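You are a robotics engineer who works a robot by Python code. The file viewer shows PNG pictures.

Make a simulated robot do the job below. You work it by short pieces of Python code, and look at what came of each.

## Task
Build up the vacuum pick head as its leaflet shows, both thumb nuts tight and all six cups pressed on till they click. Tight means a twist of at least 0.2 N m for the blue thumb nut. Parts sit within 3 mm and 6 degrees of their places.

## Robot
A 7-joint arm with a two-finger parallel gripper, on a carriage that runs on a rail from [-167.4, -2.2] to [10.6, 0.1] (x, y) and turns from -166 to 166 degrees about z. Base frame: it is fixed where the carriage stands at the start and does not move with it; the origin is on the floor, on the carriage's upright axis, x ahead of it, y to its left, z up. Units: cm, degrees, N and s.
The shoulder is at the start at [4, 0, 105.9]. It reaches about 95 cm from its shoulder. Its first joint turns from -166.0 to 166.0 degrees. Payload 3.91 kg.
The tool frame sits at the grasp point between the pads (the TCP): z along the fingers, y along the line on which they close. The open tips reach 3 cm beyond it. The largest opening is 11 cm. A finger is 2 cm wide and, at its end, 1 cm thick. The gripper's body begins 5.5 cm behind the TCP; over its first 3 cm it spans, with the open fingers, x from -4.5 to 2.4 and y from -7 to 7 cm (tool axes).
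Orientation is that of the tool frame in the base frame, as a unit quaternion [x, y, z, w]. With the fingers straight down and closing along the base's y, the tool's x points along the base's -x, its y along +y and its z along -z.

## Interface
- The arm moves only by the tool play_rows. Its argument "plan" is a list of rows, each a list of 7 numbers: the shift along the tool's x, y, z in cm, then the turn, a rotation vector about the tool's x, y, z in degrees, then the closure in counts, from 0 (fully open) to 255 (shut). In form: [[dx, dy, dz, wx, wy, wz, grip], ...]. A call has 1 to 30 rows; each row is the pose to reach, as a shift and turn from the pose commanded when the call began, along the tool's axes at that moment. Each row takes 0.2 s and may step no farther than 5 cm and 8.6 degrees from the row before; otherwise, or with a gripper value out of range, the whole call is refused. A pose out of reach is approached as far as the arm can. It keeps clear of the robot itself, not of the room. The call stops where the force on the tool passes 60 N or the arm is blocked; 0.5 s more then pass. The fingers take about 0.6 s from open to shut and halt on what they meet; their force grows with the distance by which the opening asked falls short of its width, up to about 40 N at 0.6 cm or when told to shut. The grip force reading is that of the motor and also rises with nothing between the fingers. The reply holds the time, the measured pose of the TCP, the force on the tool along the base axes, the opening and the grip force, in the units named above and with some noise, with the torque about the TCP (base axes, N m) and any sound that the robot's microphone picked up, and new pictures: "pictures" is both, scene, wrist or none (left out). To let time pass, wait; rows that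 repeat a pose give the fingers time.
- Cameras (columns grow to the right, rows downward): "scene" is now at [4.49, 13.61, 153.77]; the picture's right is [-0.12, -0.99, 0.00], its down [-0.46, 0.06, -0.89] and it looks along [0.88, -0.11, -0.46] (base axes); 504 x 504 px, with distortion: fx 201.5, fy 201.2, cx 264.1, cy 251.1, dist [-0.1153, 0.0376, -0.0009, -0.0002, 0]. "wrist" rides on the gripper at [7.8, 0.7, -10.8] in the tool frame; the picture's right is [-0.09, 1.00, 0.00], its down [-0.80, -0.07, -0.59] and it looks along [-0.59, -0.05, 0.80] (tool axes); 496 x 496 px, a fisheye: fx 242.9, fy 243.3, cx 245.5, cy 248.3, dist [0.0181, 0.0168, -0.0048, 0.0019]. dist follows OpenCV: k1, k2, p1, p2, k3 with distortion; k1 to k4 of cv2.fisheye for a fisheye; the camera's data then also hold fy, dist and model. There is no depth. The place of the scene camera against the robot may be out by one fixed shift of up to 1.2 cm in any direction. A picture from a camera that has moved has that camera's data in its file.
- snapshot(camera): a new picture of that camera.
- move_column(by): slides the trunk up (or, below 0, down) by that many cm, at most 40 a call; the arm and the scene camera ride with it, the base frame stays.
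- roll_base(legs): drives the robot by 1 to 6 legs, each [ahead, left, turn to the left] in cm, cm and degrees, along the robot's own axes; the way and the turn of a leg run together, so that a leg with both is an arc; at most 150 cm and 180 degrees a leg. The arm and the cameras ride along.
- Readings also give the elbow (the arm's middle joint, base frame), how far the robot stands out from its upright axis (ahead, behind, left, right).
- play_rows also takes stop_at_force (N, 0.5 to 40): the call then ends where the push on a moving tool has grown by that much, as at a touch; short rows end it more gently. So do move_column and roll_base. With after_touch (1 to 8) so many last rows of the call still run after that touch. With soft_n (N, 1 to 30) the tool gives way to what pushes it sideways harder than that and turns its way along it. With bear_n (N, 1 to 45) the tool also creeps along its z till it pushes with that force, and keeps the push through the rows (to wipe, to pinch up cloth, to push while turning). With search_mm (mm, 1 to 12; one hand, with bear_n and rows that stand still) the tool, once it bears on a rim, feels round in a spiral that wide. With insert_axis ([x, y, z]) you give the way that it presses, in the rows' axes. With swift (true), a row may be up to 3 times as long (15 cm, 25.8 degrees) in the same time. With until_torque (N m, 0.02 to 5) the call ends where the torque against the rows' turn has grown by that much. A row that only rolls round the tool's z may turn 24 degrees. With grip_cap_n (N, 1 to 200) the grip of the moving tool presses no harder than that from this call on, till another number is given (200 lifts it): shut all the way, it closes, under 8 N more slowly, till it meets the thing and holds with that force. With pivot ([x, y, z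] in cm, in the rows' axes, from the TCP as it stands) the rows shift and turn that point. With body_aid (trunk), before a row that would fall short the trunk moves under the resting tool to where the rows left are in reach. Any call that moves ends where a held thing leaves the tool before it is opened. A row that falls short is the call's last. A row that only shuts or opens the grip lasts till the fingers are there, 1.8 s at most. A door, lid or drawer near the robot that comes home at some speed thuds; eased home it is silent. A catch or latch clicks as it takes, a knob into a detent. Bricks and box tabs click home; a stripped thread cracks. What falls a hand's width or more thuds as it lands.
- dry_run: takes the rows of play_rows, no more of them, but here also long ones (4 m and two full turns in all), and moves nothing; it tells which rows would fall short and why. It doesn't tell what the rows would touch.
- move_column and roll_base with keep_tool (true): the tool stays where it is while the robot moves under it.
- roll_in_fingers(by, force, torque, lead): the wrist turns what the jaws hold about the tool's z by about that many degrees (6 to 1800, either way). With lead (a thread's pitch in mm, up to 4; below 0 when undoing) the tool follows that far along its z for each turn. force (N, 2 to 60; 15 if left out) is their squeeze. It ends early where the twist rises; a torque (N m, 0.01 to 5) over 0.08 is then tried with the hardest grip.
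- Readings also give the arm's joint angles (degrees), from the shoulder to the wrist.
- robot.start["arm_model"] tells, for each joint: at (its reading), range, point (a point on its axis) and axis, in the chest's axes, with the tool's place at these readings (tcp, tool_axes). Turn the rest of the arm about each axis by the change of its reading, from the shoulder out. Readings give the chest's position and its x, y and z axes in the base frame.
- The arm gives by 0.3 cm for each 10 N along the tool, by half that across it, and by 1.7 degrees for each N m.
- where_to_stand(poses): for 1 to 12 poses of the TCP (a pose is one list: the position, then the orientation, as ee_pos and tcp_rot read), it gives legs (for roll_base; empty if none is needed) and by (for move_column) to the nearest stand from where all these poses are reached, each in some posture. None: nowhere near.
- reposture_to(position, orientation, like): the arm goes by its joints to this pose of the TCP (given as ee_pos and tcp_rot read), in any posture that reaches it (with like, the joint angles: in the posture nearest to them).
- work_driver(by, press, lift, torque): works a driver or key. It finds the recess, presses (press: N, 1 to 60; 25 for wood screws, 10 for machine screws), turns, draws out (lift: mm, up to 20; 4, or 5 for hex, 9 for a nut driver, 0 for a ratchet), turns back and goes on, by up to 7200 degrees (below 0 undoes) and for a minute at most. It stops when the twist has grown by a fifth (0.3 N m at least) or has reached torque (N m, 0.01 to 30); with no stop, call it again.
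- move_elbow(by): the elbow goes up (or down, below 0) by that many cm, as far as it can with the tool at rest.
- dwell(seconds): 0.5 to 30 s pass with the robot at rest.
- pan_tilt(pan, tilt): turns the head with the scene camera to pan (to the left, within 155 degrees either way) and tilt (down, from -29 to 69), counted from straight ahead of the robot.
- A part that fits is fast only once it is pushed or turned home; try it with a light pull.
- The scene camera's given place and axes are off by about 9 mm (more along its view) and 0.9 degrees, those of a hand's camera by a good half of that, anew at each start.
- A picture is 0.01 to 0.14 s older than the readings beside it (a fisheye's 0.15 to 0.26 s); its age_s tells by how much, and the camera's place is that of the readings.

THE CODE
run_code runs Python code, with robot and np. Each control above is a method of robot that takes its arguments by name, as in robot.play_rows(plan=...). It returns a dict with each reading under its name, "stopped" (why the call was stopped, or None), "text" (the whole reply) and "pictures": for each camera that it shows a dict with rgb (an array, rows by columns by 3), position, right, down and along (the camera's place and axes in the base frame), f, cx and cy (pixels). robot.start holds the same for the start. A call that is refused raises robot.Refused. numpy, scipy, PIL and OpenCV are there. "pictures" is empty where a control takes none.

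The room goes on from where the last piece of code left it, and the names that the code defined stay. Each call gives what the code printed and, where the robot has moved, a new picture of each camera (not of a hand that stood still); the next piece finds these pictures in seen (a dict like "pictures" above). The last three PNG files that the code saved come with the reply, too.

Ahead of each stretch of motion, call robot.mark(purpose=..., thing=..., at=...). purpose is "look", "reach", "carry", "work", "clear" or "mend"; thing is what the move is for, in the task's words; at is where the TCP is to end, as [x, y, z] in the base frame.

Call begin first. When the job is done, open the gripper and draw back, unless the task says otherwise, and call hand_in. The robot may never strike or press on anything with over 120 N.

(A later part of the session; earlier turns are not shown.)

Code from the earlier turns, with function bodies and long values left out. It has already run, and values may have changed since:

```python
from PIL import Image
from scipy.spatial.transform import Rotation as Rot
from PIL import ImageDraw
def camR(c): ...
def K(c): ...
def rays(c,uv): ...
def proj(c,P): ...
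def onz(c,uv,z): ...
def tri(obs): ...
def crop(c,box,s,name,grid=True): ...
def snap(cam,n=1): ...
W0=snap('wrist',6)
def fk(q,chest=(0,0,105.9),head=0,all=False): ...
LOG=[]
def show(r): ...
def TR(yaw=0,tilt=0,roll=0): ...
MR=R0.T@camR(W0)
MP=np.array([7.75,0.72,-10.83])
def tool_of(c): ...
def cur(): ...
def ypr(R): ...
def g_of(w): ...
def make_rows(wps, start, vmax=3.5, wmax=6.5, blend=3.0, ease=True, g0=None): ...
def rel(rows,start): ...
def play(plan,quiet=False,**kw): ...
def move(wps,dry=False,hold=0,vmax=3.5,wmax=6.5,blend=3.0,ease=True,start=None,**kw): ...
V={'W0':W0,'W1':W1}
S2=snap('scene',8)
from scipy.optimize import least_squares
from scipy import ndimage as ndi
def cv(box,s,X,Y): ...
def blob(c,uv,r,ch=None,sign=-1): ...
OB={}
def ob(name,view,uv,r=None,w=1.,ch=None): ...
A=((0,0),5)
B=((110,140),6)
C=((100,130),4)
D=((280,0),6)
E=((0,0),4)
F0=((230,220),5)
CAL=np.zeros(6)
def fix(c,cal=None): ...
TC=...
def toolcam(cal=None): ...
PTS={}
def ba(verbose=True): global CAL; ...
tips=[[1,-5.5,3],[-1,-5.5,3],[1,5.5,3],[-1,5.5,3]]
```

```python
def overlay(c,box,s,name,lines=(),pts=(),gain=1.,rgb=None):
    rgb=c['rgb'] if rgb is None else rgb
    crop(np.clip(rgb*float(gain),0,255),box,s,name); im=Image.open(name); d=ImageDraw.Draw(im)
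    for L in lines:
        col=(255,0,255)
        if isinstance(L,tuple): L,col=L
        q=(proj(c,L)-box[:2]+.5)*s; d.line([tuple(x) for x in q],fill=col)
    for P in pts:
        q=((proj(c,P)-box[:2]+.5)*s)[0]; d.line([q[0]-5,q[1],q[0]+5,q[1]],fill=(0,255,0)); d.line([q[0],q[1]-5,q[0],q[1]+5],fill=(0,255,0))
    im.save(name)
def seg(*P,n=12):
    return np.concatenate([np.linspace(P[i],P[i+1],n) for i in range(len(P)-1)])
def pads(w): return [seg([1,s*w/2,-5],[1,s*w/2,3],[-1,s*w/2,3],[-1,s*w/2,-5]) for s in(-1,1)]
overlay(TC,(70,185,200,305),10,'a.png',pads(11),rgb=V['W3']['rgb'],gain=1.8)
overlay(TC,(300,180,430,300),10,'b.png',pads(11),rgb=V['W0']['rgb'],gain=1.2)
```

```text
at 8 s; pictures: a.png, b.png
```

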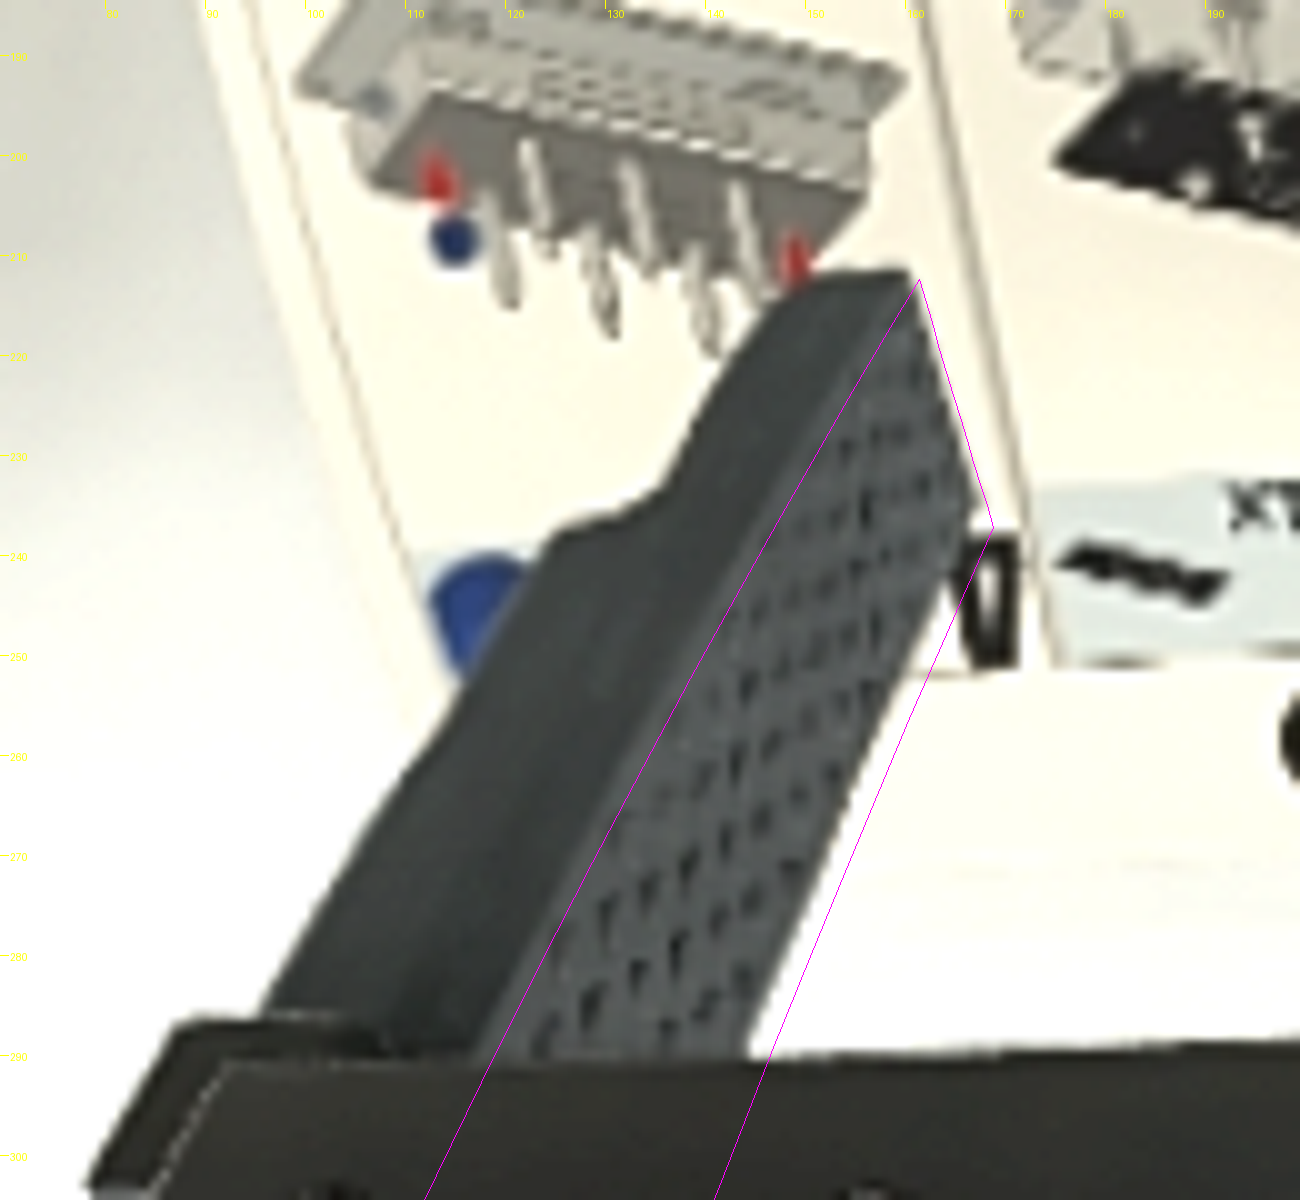

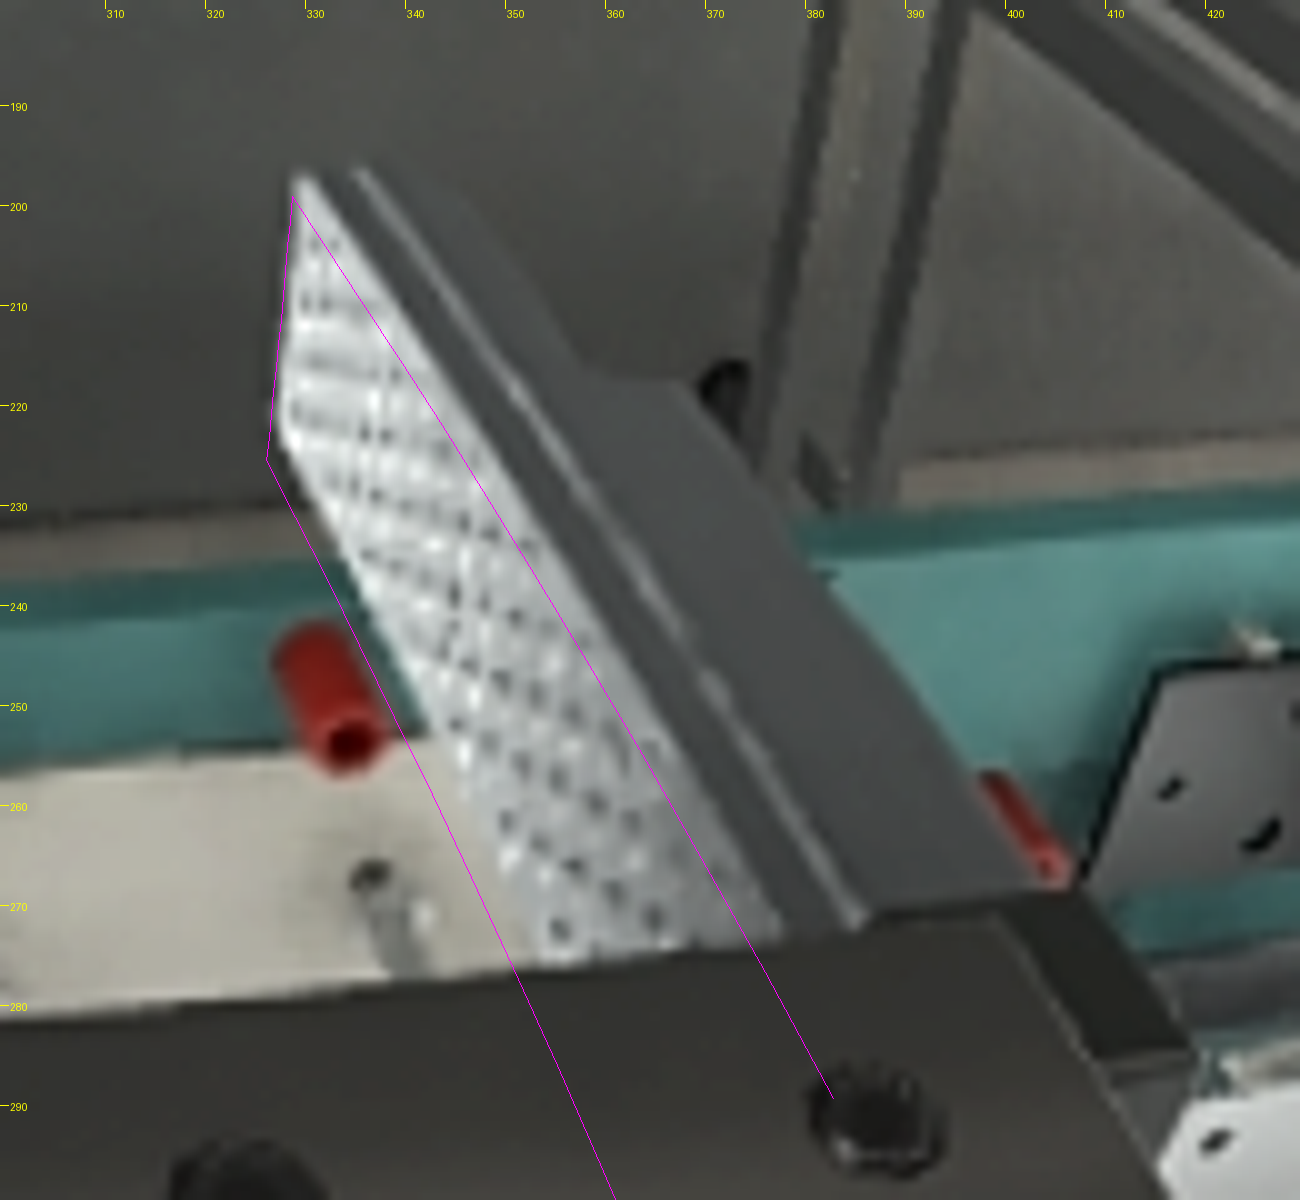

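```python
ob('k4','W1',cv(*B,917,852),None,.7);ob('c3','W1',cv(*B,937,742),None,.6);ob('c2','W1',cv(*B,1304,688),None,.6);ob('c1','W2',cv(*D,157,1112),None,.6)
del OB['h4']['W1b']; del OB['c5']['W1b']; ob('h1','W1b',cv(*C,963,583),None,.3)
FT=[([1,-5.5,3],(160.0,211.3)),([-1,-5.5,3],(167.2,235.0)),([1,5.5,3],(328.7,196.2)),([-1,5.5,3],(326.8,223))]
FE=[((-1,-5.5),(143.5,289.5)),((-1,5.5),(353,275)),((1,5.5),(378,272.5))]
SY=[((91.3,290.5),(399.3,270.8)),((101,308),(386.7,291.2)),((155,308.5),(323.7,299.2))]
def fres(cal):
    c=toolcam(cal); o=[(proj(c,[p for p,u in FT])-np.array([u for p,u in FT])).ravel()*.7]
    for (x,y),uv in FE:
        d=rays(c,uv)[0]; n=np.cross(d,[0,0,1]); n/=np.linalg.norm(n); o.append([(np.array([x,y,0])-c['position'])@n*22*.5])
    for a,b in SY:
        d1=rays(c,a)[0];d2=rays(c,b)[0]; o.append([(np.arctan2(d1[0],d1[2])-np.arctan2(d2[0],d2[2]))*243*.6])
    return np.concatenate(o)
s=least_squares(lambda x:np.r_[fres(x),x/.5*.3],np.zeros(6)); print(s.x,s.fun,np.sqrt(np.diag(np.linalg.inv(s.jac.T@s.jac)))*.3)
DV={}
def fixv(v,cal=None,dv=None):
    c=fix(V[v],cal); dv=DV.get(v,np.zeros(6)) if dv is None else dv
    c['position']=c['position']+dv[:3]; Rr=Rot.from_rotvec(np.radians(dv[3:])).as_matrix()
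    for k in('right','down','along'): c[k]=Rr@c[k]
    return c
VS={'W0':(.2,.2)}
def ba(verbose=True,sp=.03,sr=.05,fw=1.):
    global CAL
    from scipy.sparse import lil_matrix
    names=[n for n in OB if len(OB[n])>=2]
    P0=np.array([tri([(fix(V[v]),o[0]) for v,o in OB[n].items()])[0] for n in names])
    views=sorted({v for n in names for v in OB[n]}); nv=len(views); o=6+6*nv
    idx={v:[i for i,n in enumerate(names) if v in OB[n]] for v in views}
    uv={v:np.array([OB[names[i]][v][0] for i in idx[v]]) for v in views}; ww={v:np.array([OB[names[i]][v][1] for i in idx[v]]) for v in views}
    def f(x):
        P=x[o:].reshape(-1,3); out=[x[:6]/.5*.3,fres(x[:6])*fw]
        for j,v in enumerate(views):
            dv=x[6+6*j:12+6*j]; a,b=VS.get(v,(sp,sr))
            out.append(((proj(fixv(v,x[:6],dv),P[idx[v]])-uv[v])*ww[v][:,None]).ravel()); out+= [dv[:3]/a*.3,dv[3:]/b*.3]
        return np.concatenate(out)
    x0=np.r_[CAL,np.zeros(6*nv),P0.ravel()]; f0=f(x0); Sp=np.zeros((len(f0),len(x0)),bool); k=6+len(fres(CAL)); Sp[:k,:6]=1
    for j,v in enumerate(views):
        for i in idx[v]: Sp[k:k+2,:6]=1;Sp[k:k+2,6+6*j:12+6*j]=1;Sp[k:k+2,o+3*i:o+3*i+3]=1;k+=2
        Sp[k:k+6,6+6*j:12+6*j]=1;k+=6
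    def jac(x):
        f0=f(x);J=np.zeros(Sp.shape)
        for cols in [[a] for a in range(6)]+[list(range(6+a,o,6)) for a in range(6)]+[list(range(o+a,len(x),3)) for a in range(3)]:
            y=x.copy();y[cols]+=1e-4;d=(f(y)-f0)/1e-4
            J[:,cols]=Sp[:,cols]*d[:,None]
        return J
    s=least_squares(f,x0,jac=jac,loss='soft_l1',f_scale=.4,max_nfev=60)
    CAL=s.x[:6]; J=jac(s.x); sd=np.sqrt(np.diag(np.linalg.inv(J.T@J)))*.3
    print('CAL',CAL,'sd',sd[:6],'rms',np.sqrt(np.mean(s.fun**2))); print('fres',np.round(fres(CAL),1))
    for j,v in enumerate(views):
        DV[v]=s.x[6+6*j:12+6*j]
        if verbose is True: print(v,DV[v])
    for i,n in enumerate(names):
        PTS[n]=s.x[o+3*i:o+3*i+3]
        if verbose is True or (verbose and n in verbose): print(n,PTS[n],'sd',np.round(sd[o+3*i:o+3+3*i],2),{v:np.round(proj(fixv(v),PTS[n])[0]-o_[0],1).tolist() for v,o_ in OB[n].items()})
ba()
```

```text
[-0.308  0.051  0.06  -0.023  0.299  0.228] [-0.154 -0.66   0.156  0.415  0.228 -0.011 -0.134  0.108  0.099 -0.157 -0.082  0.215 -0.112  0.026 -0.185  0.03   0.036 -0.014  0.18   0.137] [0.062 0.075 0.062 0.189 0.29  0.199]
CAL [-0.103  0.106  0.221  0.145 -0.702  0.378] sd [0.028 0.025 0.044 0.068 0.121 0.062] rms 0.3435875227334036
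fres [-0.3 -0.7  0.2  0.2  0.5 -0.2  0.1 -0.2  0.5 -0.5 -0.8  0.2 -0.2 -0. ]
W0 [-0.009 -0.002 -0.087 -0.034  0.059 -0.1  ]
W1 [ 0.005  0.012  0.001  0.02  -0.013  0.047]
W1b [ 0.004 -0.006  0.005 -0.019 -0.019 -0.008]
W2 [-0.008 -0.002  0.017 -0.003 -0.011 -0.021]
W3 [-0.    -0.004 -0.022  0.011  0.017 -0.004]
k0 [ 87.073 -26.619  88.179] sd [0.16 0.1  0.18] {'W2': [0.0, 0.0], 'W1': [0.1, 0.1], 'W1b': [-0.2, -0.1]}
k1 [ 87.003 -20.974  88.2  ] sd [0.16 0.09 0.19] {'W2': [-0.0, -0.0], 'W1': [0.0, -0.0], 'W1b': [-0.0, 0.0]}
k2 [ 86.961 -15.353  88.17 ] sd [0.17 0.08 0.2 ] {'W2': [-0.0, -0.0], 'W1': [0.0, -0.0], 'W1b': [-0.0, 0.1]}
k3 [86.825 -9.724 88.265] sd [0.19 0.06 0.23] {'W2': [0.0, -0.1], 'W1': [-0.1, 0.0], 'W1b': [0.0, 0.0]}
k4 [86.763 -4.106 88.272] sd [0.25 0.06 0.3 ] {'W2': [0.0, -0.1], 'W1': [0.0, 0.1], 'W1b': [-0.0, 0.1]}
n1 [ 75.623 -18.816  87.497] sd [0.11 0.08 0.17] {'W2': [-0.0, 0.0], 'W1': [0.1, -0.1], 'W1b': [-0.0, 0.1]}
c4 [73.76  -4.165 89.429] sd [0.16 0.06 0.31] {'W2': [-0.1, 0.2], 'W1': [0.2, -0.3]}
c3 [79.576 -5.565 89.564] sd [0.24 0.07 0.36] {'W2': [-0.0, 0.1], 'W1': [0.1, -0.2]}
c2 [74.145  8.027 88.674] sd [0.27 0.23 0.56] {'W2': [-0.0, 0.0], 'W1': [0.1, -0.0]}
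c5 [62.98  -2.457 88.538] sd [0.09 0.06 0.25] {'W2': [0.1, -0.1], 'W1': [-0.2, 0.1]}
c6 [ 62.585 -24.581  88.618] sd [0.21 0.1  0.42] {'W1': [-0.0, 0.0], 'W1b': [0.1, -0.1], 'W0': [-0.1, 0.0]}
c1 [89.777  8.821 89.484] sd [0.28 0.17 0.39] {'W2': [0.4, 0.1], 'W3': [-0.3, -0.1]}
r3 [ 61.823 -12.357  88.836] sd [0.1  0.06 0.19] {'W1': [-0.0, 0.0], 'W1b': [0.0, 0.1], 'W0': [0.1, -0.1], 'W2': [-0.4, 0.2]}
r4 [ 91.16  -20.942  89.473] sd [0.13 0.12 0.15] {'W2': [-0.1, -0.3], 'W3': [0.1, 0.1], 'W1': [0.8, 0.2]}
r5 [ 96.468 -29.793  89.336] sd [0.17 0.18 0.17] {'W2': [-0.4, 0.3], 'W3': [0.0, -0.1], 'W1b': [0.2, 0.4]}
trayA [ 64.554 -29.814  85.859] sd [0.1  0.09 0.16] {'W2': [0.1, -0.2], 'W1': [-0.1, 0.4], 'W1b': [-0.2, -0.2], 'W0': [0.1, 0.1]}
trayB [64.154  4.354 85.983] sd [0.11 0.13 0.45] {'W2': [0.1, -0.0], 'W1b': [-0.2, 0.1]}
rackA [ 89.052 -29.613  88.225] sd [0.21 0.14 0.23] {'W2': [-0.0, -0.3], 'W1': [-0.0, 0.2], 'W1b': [-0.0, 0.2]}
s5 [ 90.146 -14.801  94.701] sd [0.21 0.18 0.23] {'W2': [-0.4, 1.1], 'W3': [0.1, -0.2]}
s6 [91.097 -1.012 94.868] sd [0.57 0.05 0.65] {'W2': [0.5, -0.2], 'W3': [-0.0, 0.0]}
leafR [ 95.188 -23.253  86.327] sd [0.19 0.17 0.22] {'W2': [-0.1, 0.9], 'W3': [0.1, -0.3], 'W1b': [0.0, -0.6]}
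lg1 [ 95.682 -12.288  86.957] sd [0.31 0.16 0.36] {'W2': [0.0, -0.0], 'W3': [-0.0, 0.0]}
lg2 [95.916 -2.122 86.833] sd [0.4  0.06 0.47] {'W2': [0.1, -0.0], 'W3': [-0.1, 0.0]}
lg3 [95.582  7.945 87.312] sd [0.42 0.18 0.49] {'W2': [0.2, 0.1], 'W3': [-0.1, -0.0]}
h1 [79.357 19.309 90.821] sd [0.32 0.37 0.45] {'W2': [-0.0, 0.1], 'W0': [-0.1, 0.0], 'W1b': [7.7, -12.3]}
h2 [79.216 25.291 90.905] sd [0.34 0.49 0.48] {'W2': [0.0, 0.0], 'W0': [-0.0, -0.0]}
h3 [79.263 31.559 90.744] sd [0.35 0.6  0.5 ] {'W2': [0.0, 0.0], 'W0': [-0.0, -0.0]}
h5 [84.388 25.734 90.594] sd [0.51 0.6  0.58] {'W2': [0.1, 0.0], 'W0': [-0.1, 0.0]}
h6 [84.114 31.559 90.836] sd [0.52 0.72 0.59] {'W2': [-0.1, -0.0], 'W0': [0.1, 0.0]}
pR [67.59  14.569 87.233] sd [0.14 0.25 0.42] {'W2': [0.0, -0.0], 'W0': [-0.2, 0.0]}
at 8 s; pictures: none, as the robot has not moved
```

```python
del OB['h1']['W1b']
def montage(items,name,s=8,gain=1.):
    ims=[]
    for it in items:
        v,box=it[0],it[1]; c=fixv(v) if isinstance(v,str) else v
        overlay(c,box,s,'_t.png',it[2] if len(it)>2 else (),it[3] if len(it)>3 else (),gain=gain); ims.append(Image.open('_t.png').copy())
    M=Image.new('RGB',(sum(i.width for i in ims)+6*len(ims),max(i.height for i in ims))); x=0
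    for i in ims: M.paste(i,(x,0)); x+=i.width+6
    M.save(name)
    import os; os.remove('_t.png')
montage([('W3',(70,10,125,90)),('W3',(215,0,260,60)),('W2',(250,115,290,180)),('W2',(232,170,265,225))],'a.png',10,1.3)
montage([('W2',(0,80,65,125)),('W1',(115,180,180,215))],'b.png',12)
montage([('W2',(65,70,120,120)),('W2',(150,40,195,85)),('W1',(190,195,225,240)),('W1',(245,200,275,240))],'c.png',10)
```

```text
at 8 s; pictures: a.png, b.png, c.png
```

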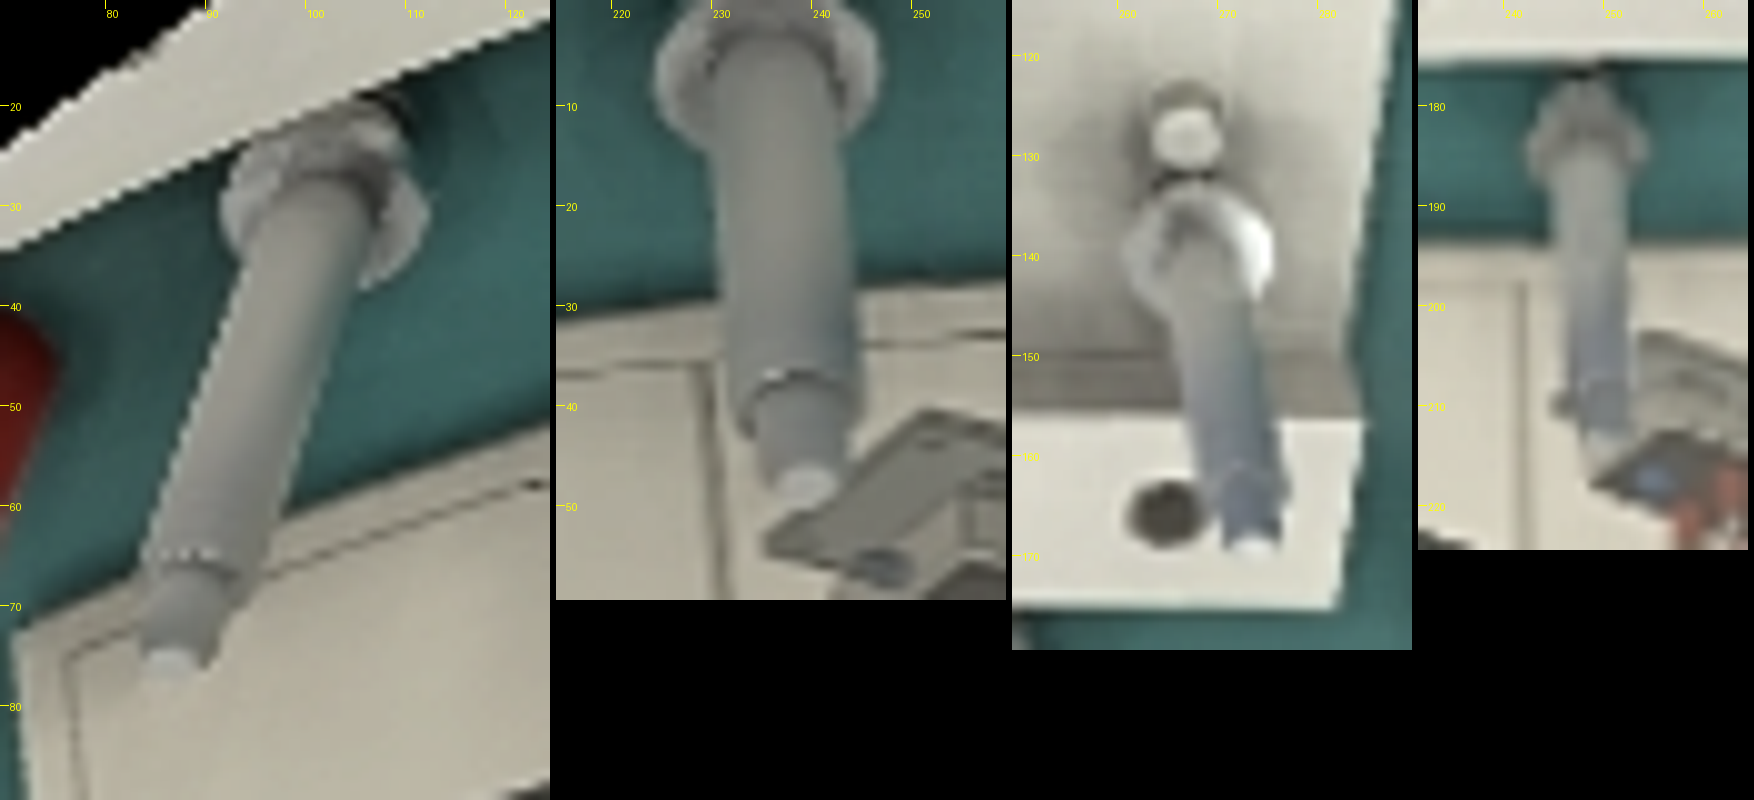

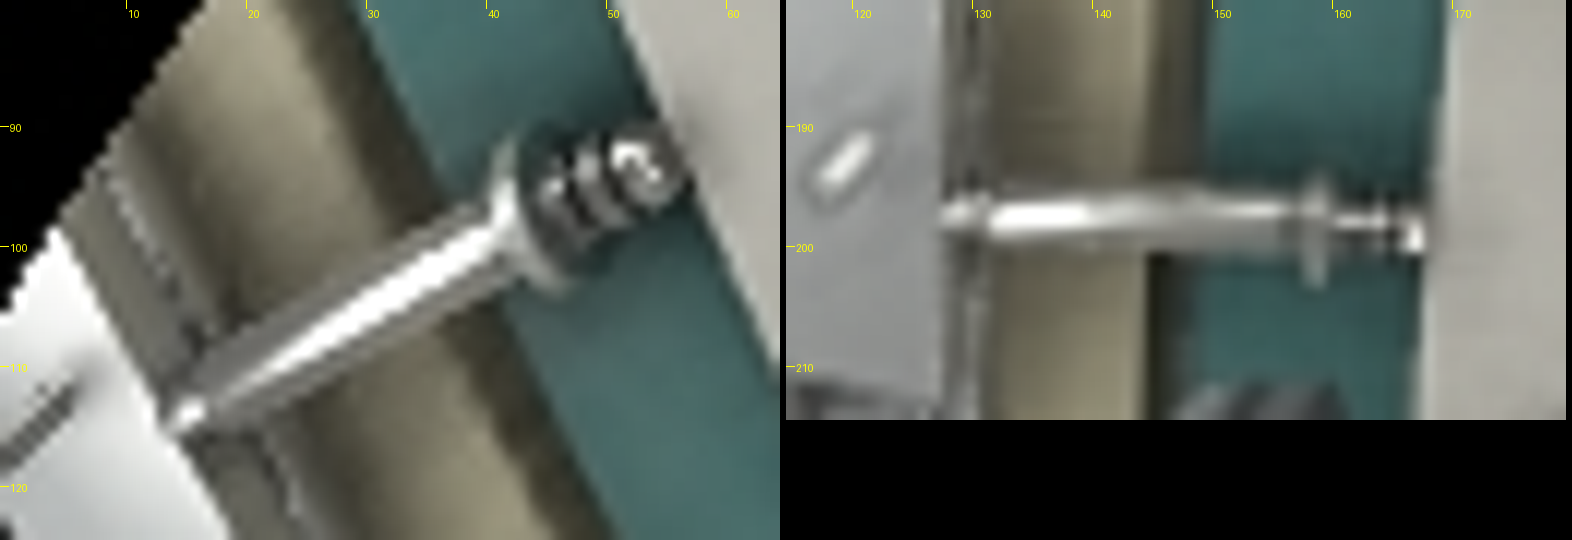

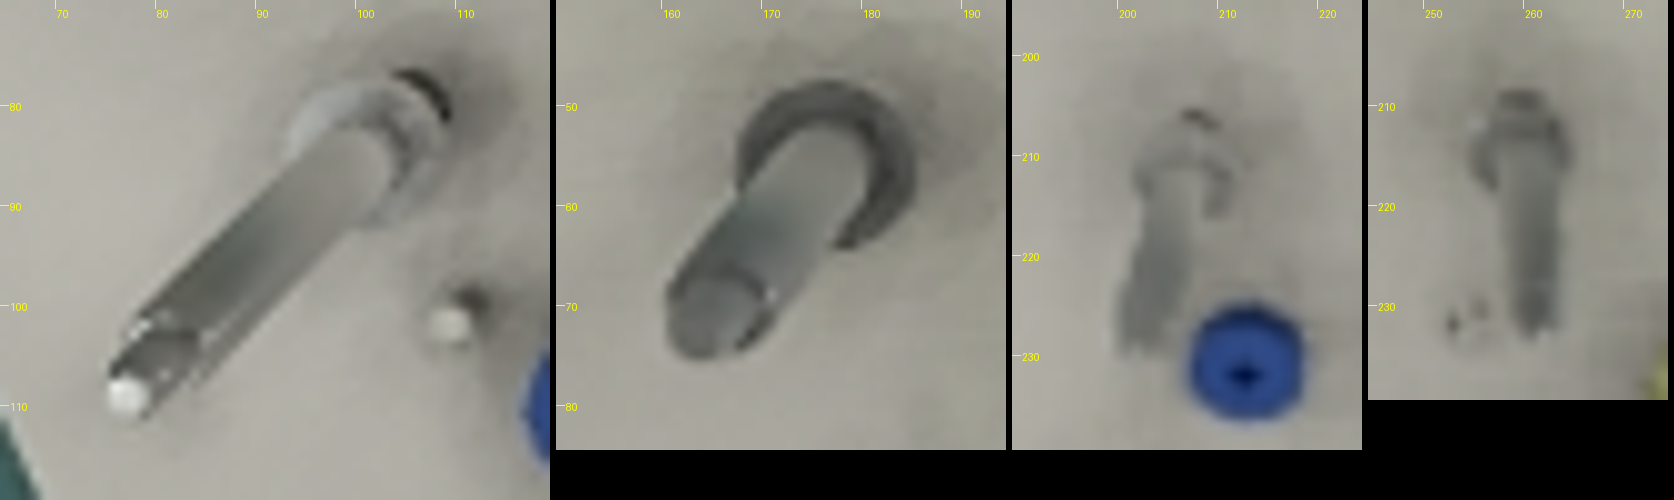

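```python
def fitvert(obs,x0):
    # obs: (view,uv,level name) ; solves x,y and the levels that are not fixed
    lv=sorted({o[2] for o in obs if isinstance(o[2],str)})
    def f(x): return np.concatenate([proj(fixv(v) if isinstance(v,str) else v,[x[0],x[1],x[2+lv.index(l)] if isinstance(l,str) else l])[0]-uv for v,uv,l in obs])
    s=least_squares(f,np.r_[x0,[90]*len(lv)]); print(s.x,lv,np.round(s.fun,1)); return s.x
fitvert([('W3',(86.3,75.6),'tip'),('W3',(101.8,30.0),'col'),('W2',(164.5,210.5),'tip'),('W2',(170.5,181.5),'col')],[90,-15])
fitvert([('W3',(239.2,48),'tip'),('W3',(235.7,6.8),'col'),('W2',(250.2,213),'tip'),('W2',(248.3,184),'col')],[90,-1])
fitvert([('W2',(273.3,169),'tip'),('W2',(268.1,140),'col'),('W1b',cv(*C,761,551),'tip'),('W1b',cv(*C,749,487),'col'),('W1',cv(*B,1086,790),'col')],[81,2])
fitvert([('W2',(77,109),'tip'),('W2',(101,85),'col'),('W1',(202,228),'tip'),('W1',(206.5,212.2),'col')],[71,-21])
fitvert([('W2',(164,72),'tip'),('W2',(176.3,56.3),'col'),('W1',(261.3,231.5),'tip'),('W1',(259.9,214.5),'col')],[69,-10])
print(tri([(fixv('W2'),(53.7,93.3)),(fixv('W1'),(167.5,198.5))]),tri([(fixv('W2'),(44.0,97.5)),(fixv('W1'),(158.6,198.3))]),tri([(fixv('W2'),(13.5,115)),(fixv('W1'),(127.5,197.3))]))
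c=fixv('W3');P=np.array([91,-1,87.6]);print('dist',np.linalg.norm(P-c['position']), np.linalg.norm(onz(c,(224.5,7.5),87.6)-onz(c,(246.8,6),87.6)), np.linalg.norm(onz(c,(231,35),93.2)-onz(c,(244.8,35),93.2)))
```

```text
[ 90.302 -14.978  87.559  94.472] ['col', 'tip'] [ 0.4 -0.8 -0.1 -0.4 -0.8  1.3 -0.3  0.4]
[91.585 -1.02  87.437 94.302] ['col', 'tip'] [ 0.  -0.2 -0.2  0.2  0.1  0.3  0.1 -0.3]
[81.719  1.613 88.136 94.834] ['col', 'tip'] [-0.1 -0.2 -0.   0.2  0.3  0.4 -0.1 -0.1 -0.1 -0.1]
[ 70.725 -21.002  87.876  94.631] ['col', 'tip'] [ 0.7 -0.4 -0.7 -0.2 -0.4  1.3  0.  -0.6]
[ 68.638 -10.173  87.989  94.312] ['col', 'tip'] [ 0.2  0.2 -0.2 -0.3  0.1 -0.1 -0.1  0.1]
(array([ 70.377, -29.851,  86.468]), [array([ 0.1, -0.4]), array([-0.2,  0.3])]) (array([ 70.485, -31.701,  86.793]), [array([-0.,  0.]), array([ 0., -0.])]) (array([ 71.163, -38.553,  87.675]), [array([-0. ,  0.1]), array([ 0. , -0.1])])
dist 28.446220242212757 2.1845552397528847 1.169905607134007
at 8 s; pictures: none, as the robot has not moved
```

```python
def gpose(G,R,zoff,xoff=0): return np.array(G,float)-R@np.array([xoff,0,zoff])
def circ(P,r,ax=(0,0,1),n=36):
    ax=np.array(ax,float);ax/=np.linalg.norm(ax); a=np.cross(ax,[0.3,0.9,0.1]);a/=np.linalg.norm(a);b=np.cross(ax,a);t=np.linspace(0,2*np.pi,n+1)
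    return np.array(P)+r*(np.outer(np.cos(t),a)+np.outer(np.sin(t),b))
def revolve(c,base,prof,ax=(0,0,1),rings=None):
    ax=np.array(ax,float);ax/=np.linalg.norm(ax);base=np.array(base,float)
    s=np.cross(ax,base-c['position']);s/=np.linalg.norm(s);L=[]
    for sg in(-1,1): L.append(np.array([base+ax*h+s*sg*r for h,r in prof]))
    for h,r in (rings or []): L.append((circ(base+ax*h,r,ax),(0,255,255)))
    return L
STEM=[(0,.5),(1.7,.5),(1.7,1.05),(1.95,1.05),(1.95,.6),(7.7,.6),(7.7,.42),(8.7,.33)]
def stem_lines(c,base,ax=(0,0,1)): return revolve(c,base,STEM,ax,[(1.95,1.05),(8.7,.3),(0,.45)])
def box_of(c,P,m=12):
    q=proj(c,P); lo=np.floor(q.min(0)-m).astype(int); hi=np.ceil(q.max(0)+m).astype(int); return (int(lo[0]),int(lo[1]),int(hi[0]),int(hi[1]))
ST={'s1':[81.72,1.61,86.0],'s2':[68.64,-10.17,85.9],'s3':[70.72,-21.0,85.9],'s5':[90.3,-14.98,85.7],'s6':[91.5,-1.02,85.7]}
Rg=TR(8,22); G=np.array(ST['s1'])+[0,0,6.2]; pg=gpose(G,Rg,1.3); pre=pg-Rg[:,2]*7
robot.mark(purpose='reach',thing='stem',at=list(pg))
print(pre)
r=move([(pre,Rg,g_of(4.5))])
V['W4']=snap('wrist',4); c=fixv('W4'); b=np.array(ST['s1'])
overlay(c,box_of(c,[b,b+[0,0,9]],40),7,'a.png',stem_lines(c,b))
```

```text
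[78.641  1.177 99.896]
t 10.2 stop None pos [78.77, 1.29, 99.55] rot [-0.066, 0.979, 0.013, 0.192] F [0.3, -0.9, 0.5] T [-0.02, -0.04, 0.01] open 4.46 ff 0.0 q [29.3, 41.1, 11.4, 92.4, -8.8, 25.3, -2.7]
    {"joints allow a turn about the tool's z of": [230.0, -210.0]}
    cam-> p [78.897  1.183 99.459] ypr [ 7.706 22.242  0.026]
at 10 s; pictures: scene, wrist, a.png
```

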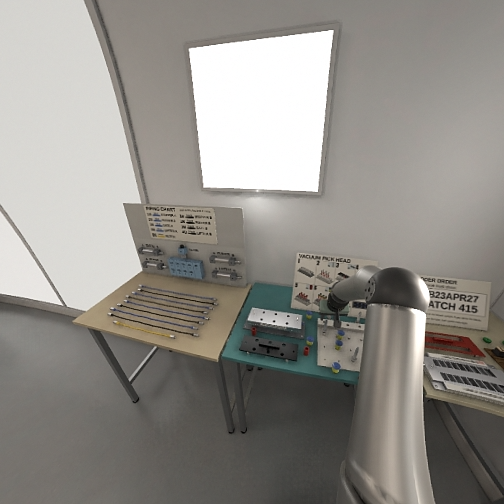

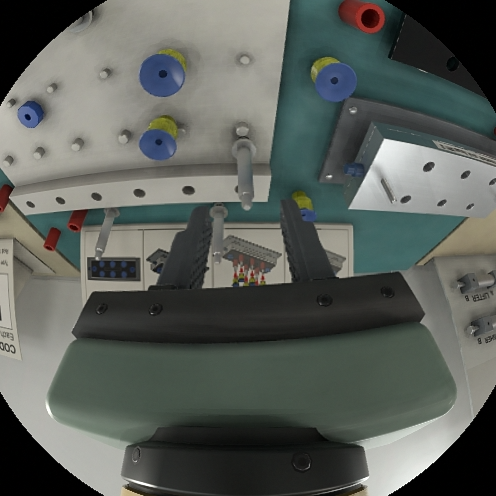

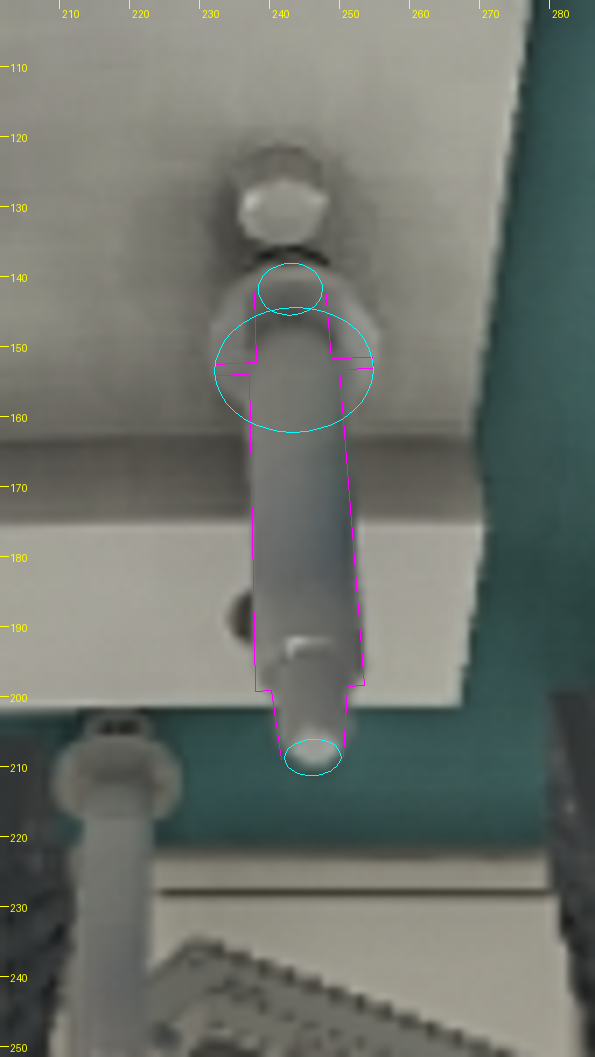

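```python
def comp(C,M,T): # move M->T applied at C
    return (C[0]+C[1]@M[1].T@(np.array(T[0])-M[0]), C[1]@M[1].T@T[1])
C1=(np.array([72,-3,112.]),TR(6,22)); C2=comp(C1,tool_of(V['W2']),([90,-1.5,111],TR(0,50))); C3=comp(C2,tool_of(V['W3']),(pre,Rg))
for Cx,v in((C1,'W2'),(C2,'W3'),(C3,'W4')):
    p,R=tool_of(V[v]); print(p-Cx[0],ypr(R)-ypr(Cx[1]))
print([np.round(np.array(l[0])-tool_of(l[2])[0],2) for l in LOG])
def auto(view,names,rad,ch=None,w=1.,maxd=4):
    c=fixv(view)
    for n in names:
        P=PTS[n]; uv=proj(c,P)[0]; rp=rad*243/np.linalg.norm(P-c['position'])
        q=blob(c,tuple(uv),rp*1.35+1,ch); d=np.array(q)-uv
        print(n,np.round(q,1),np.round(d,1),end=' | ')
        if np.hypot(*d)<maxd: OB.setdefault(n,{})[view]=(np.array(q),w)
    print()
PTS['h4']=PTS['h1']+PTS['h5']-PTS['h2']
auto('W4',['k0','k1','k2','k3','k4','h1','h2','h3','h4','h5','h6'],.55)
crop(V['W4'],(0,0,260,260),6,'a.png');crop(V['W4'],(280,0,496,240),6,'b.png')
```

```text
[0.11  0.126 0.121] [0.063 0.058 0.177]
[-0.418  0.132  0.187] [ 0.339 -0.178 -0.224]
[-0.204  0.078 -0.223] [-0.078  0.046 -0.103]
[array([-0.03,  0.17, -0.04]), array([ 0.09,  0.13, -0.11]), array([-0.13,  0.11,  0.09])]
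k0 [ 30.1 204. ] [-1.9 -2. ] | k1 [ 60.  200.2] [-1.8 -2.4] | k2 [ 96.1 196.2] [-1.7 -2.7] | k3 [138.9 192.6] [-1.1 -3.4] | k4 [188.1 189.8] [-0.6 -3.8] | h1 [428.2 166.3] [ 2.5 -4.4] | h2 [465.  174.3] [ 2.4 -3.9] | h3 [493.9 180.8] [ 4.2 -3.8] | h4 [405.2 198.9] [ 1.9 -3.2] | h5 [441.4 202.5] [ 2.8 -3.1] | h6 [469.5 206. ] [ 2.4 -3.3] |
at 10 s; pictures: a.png, b.png
```

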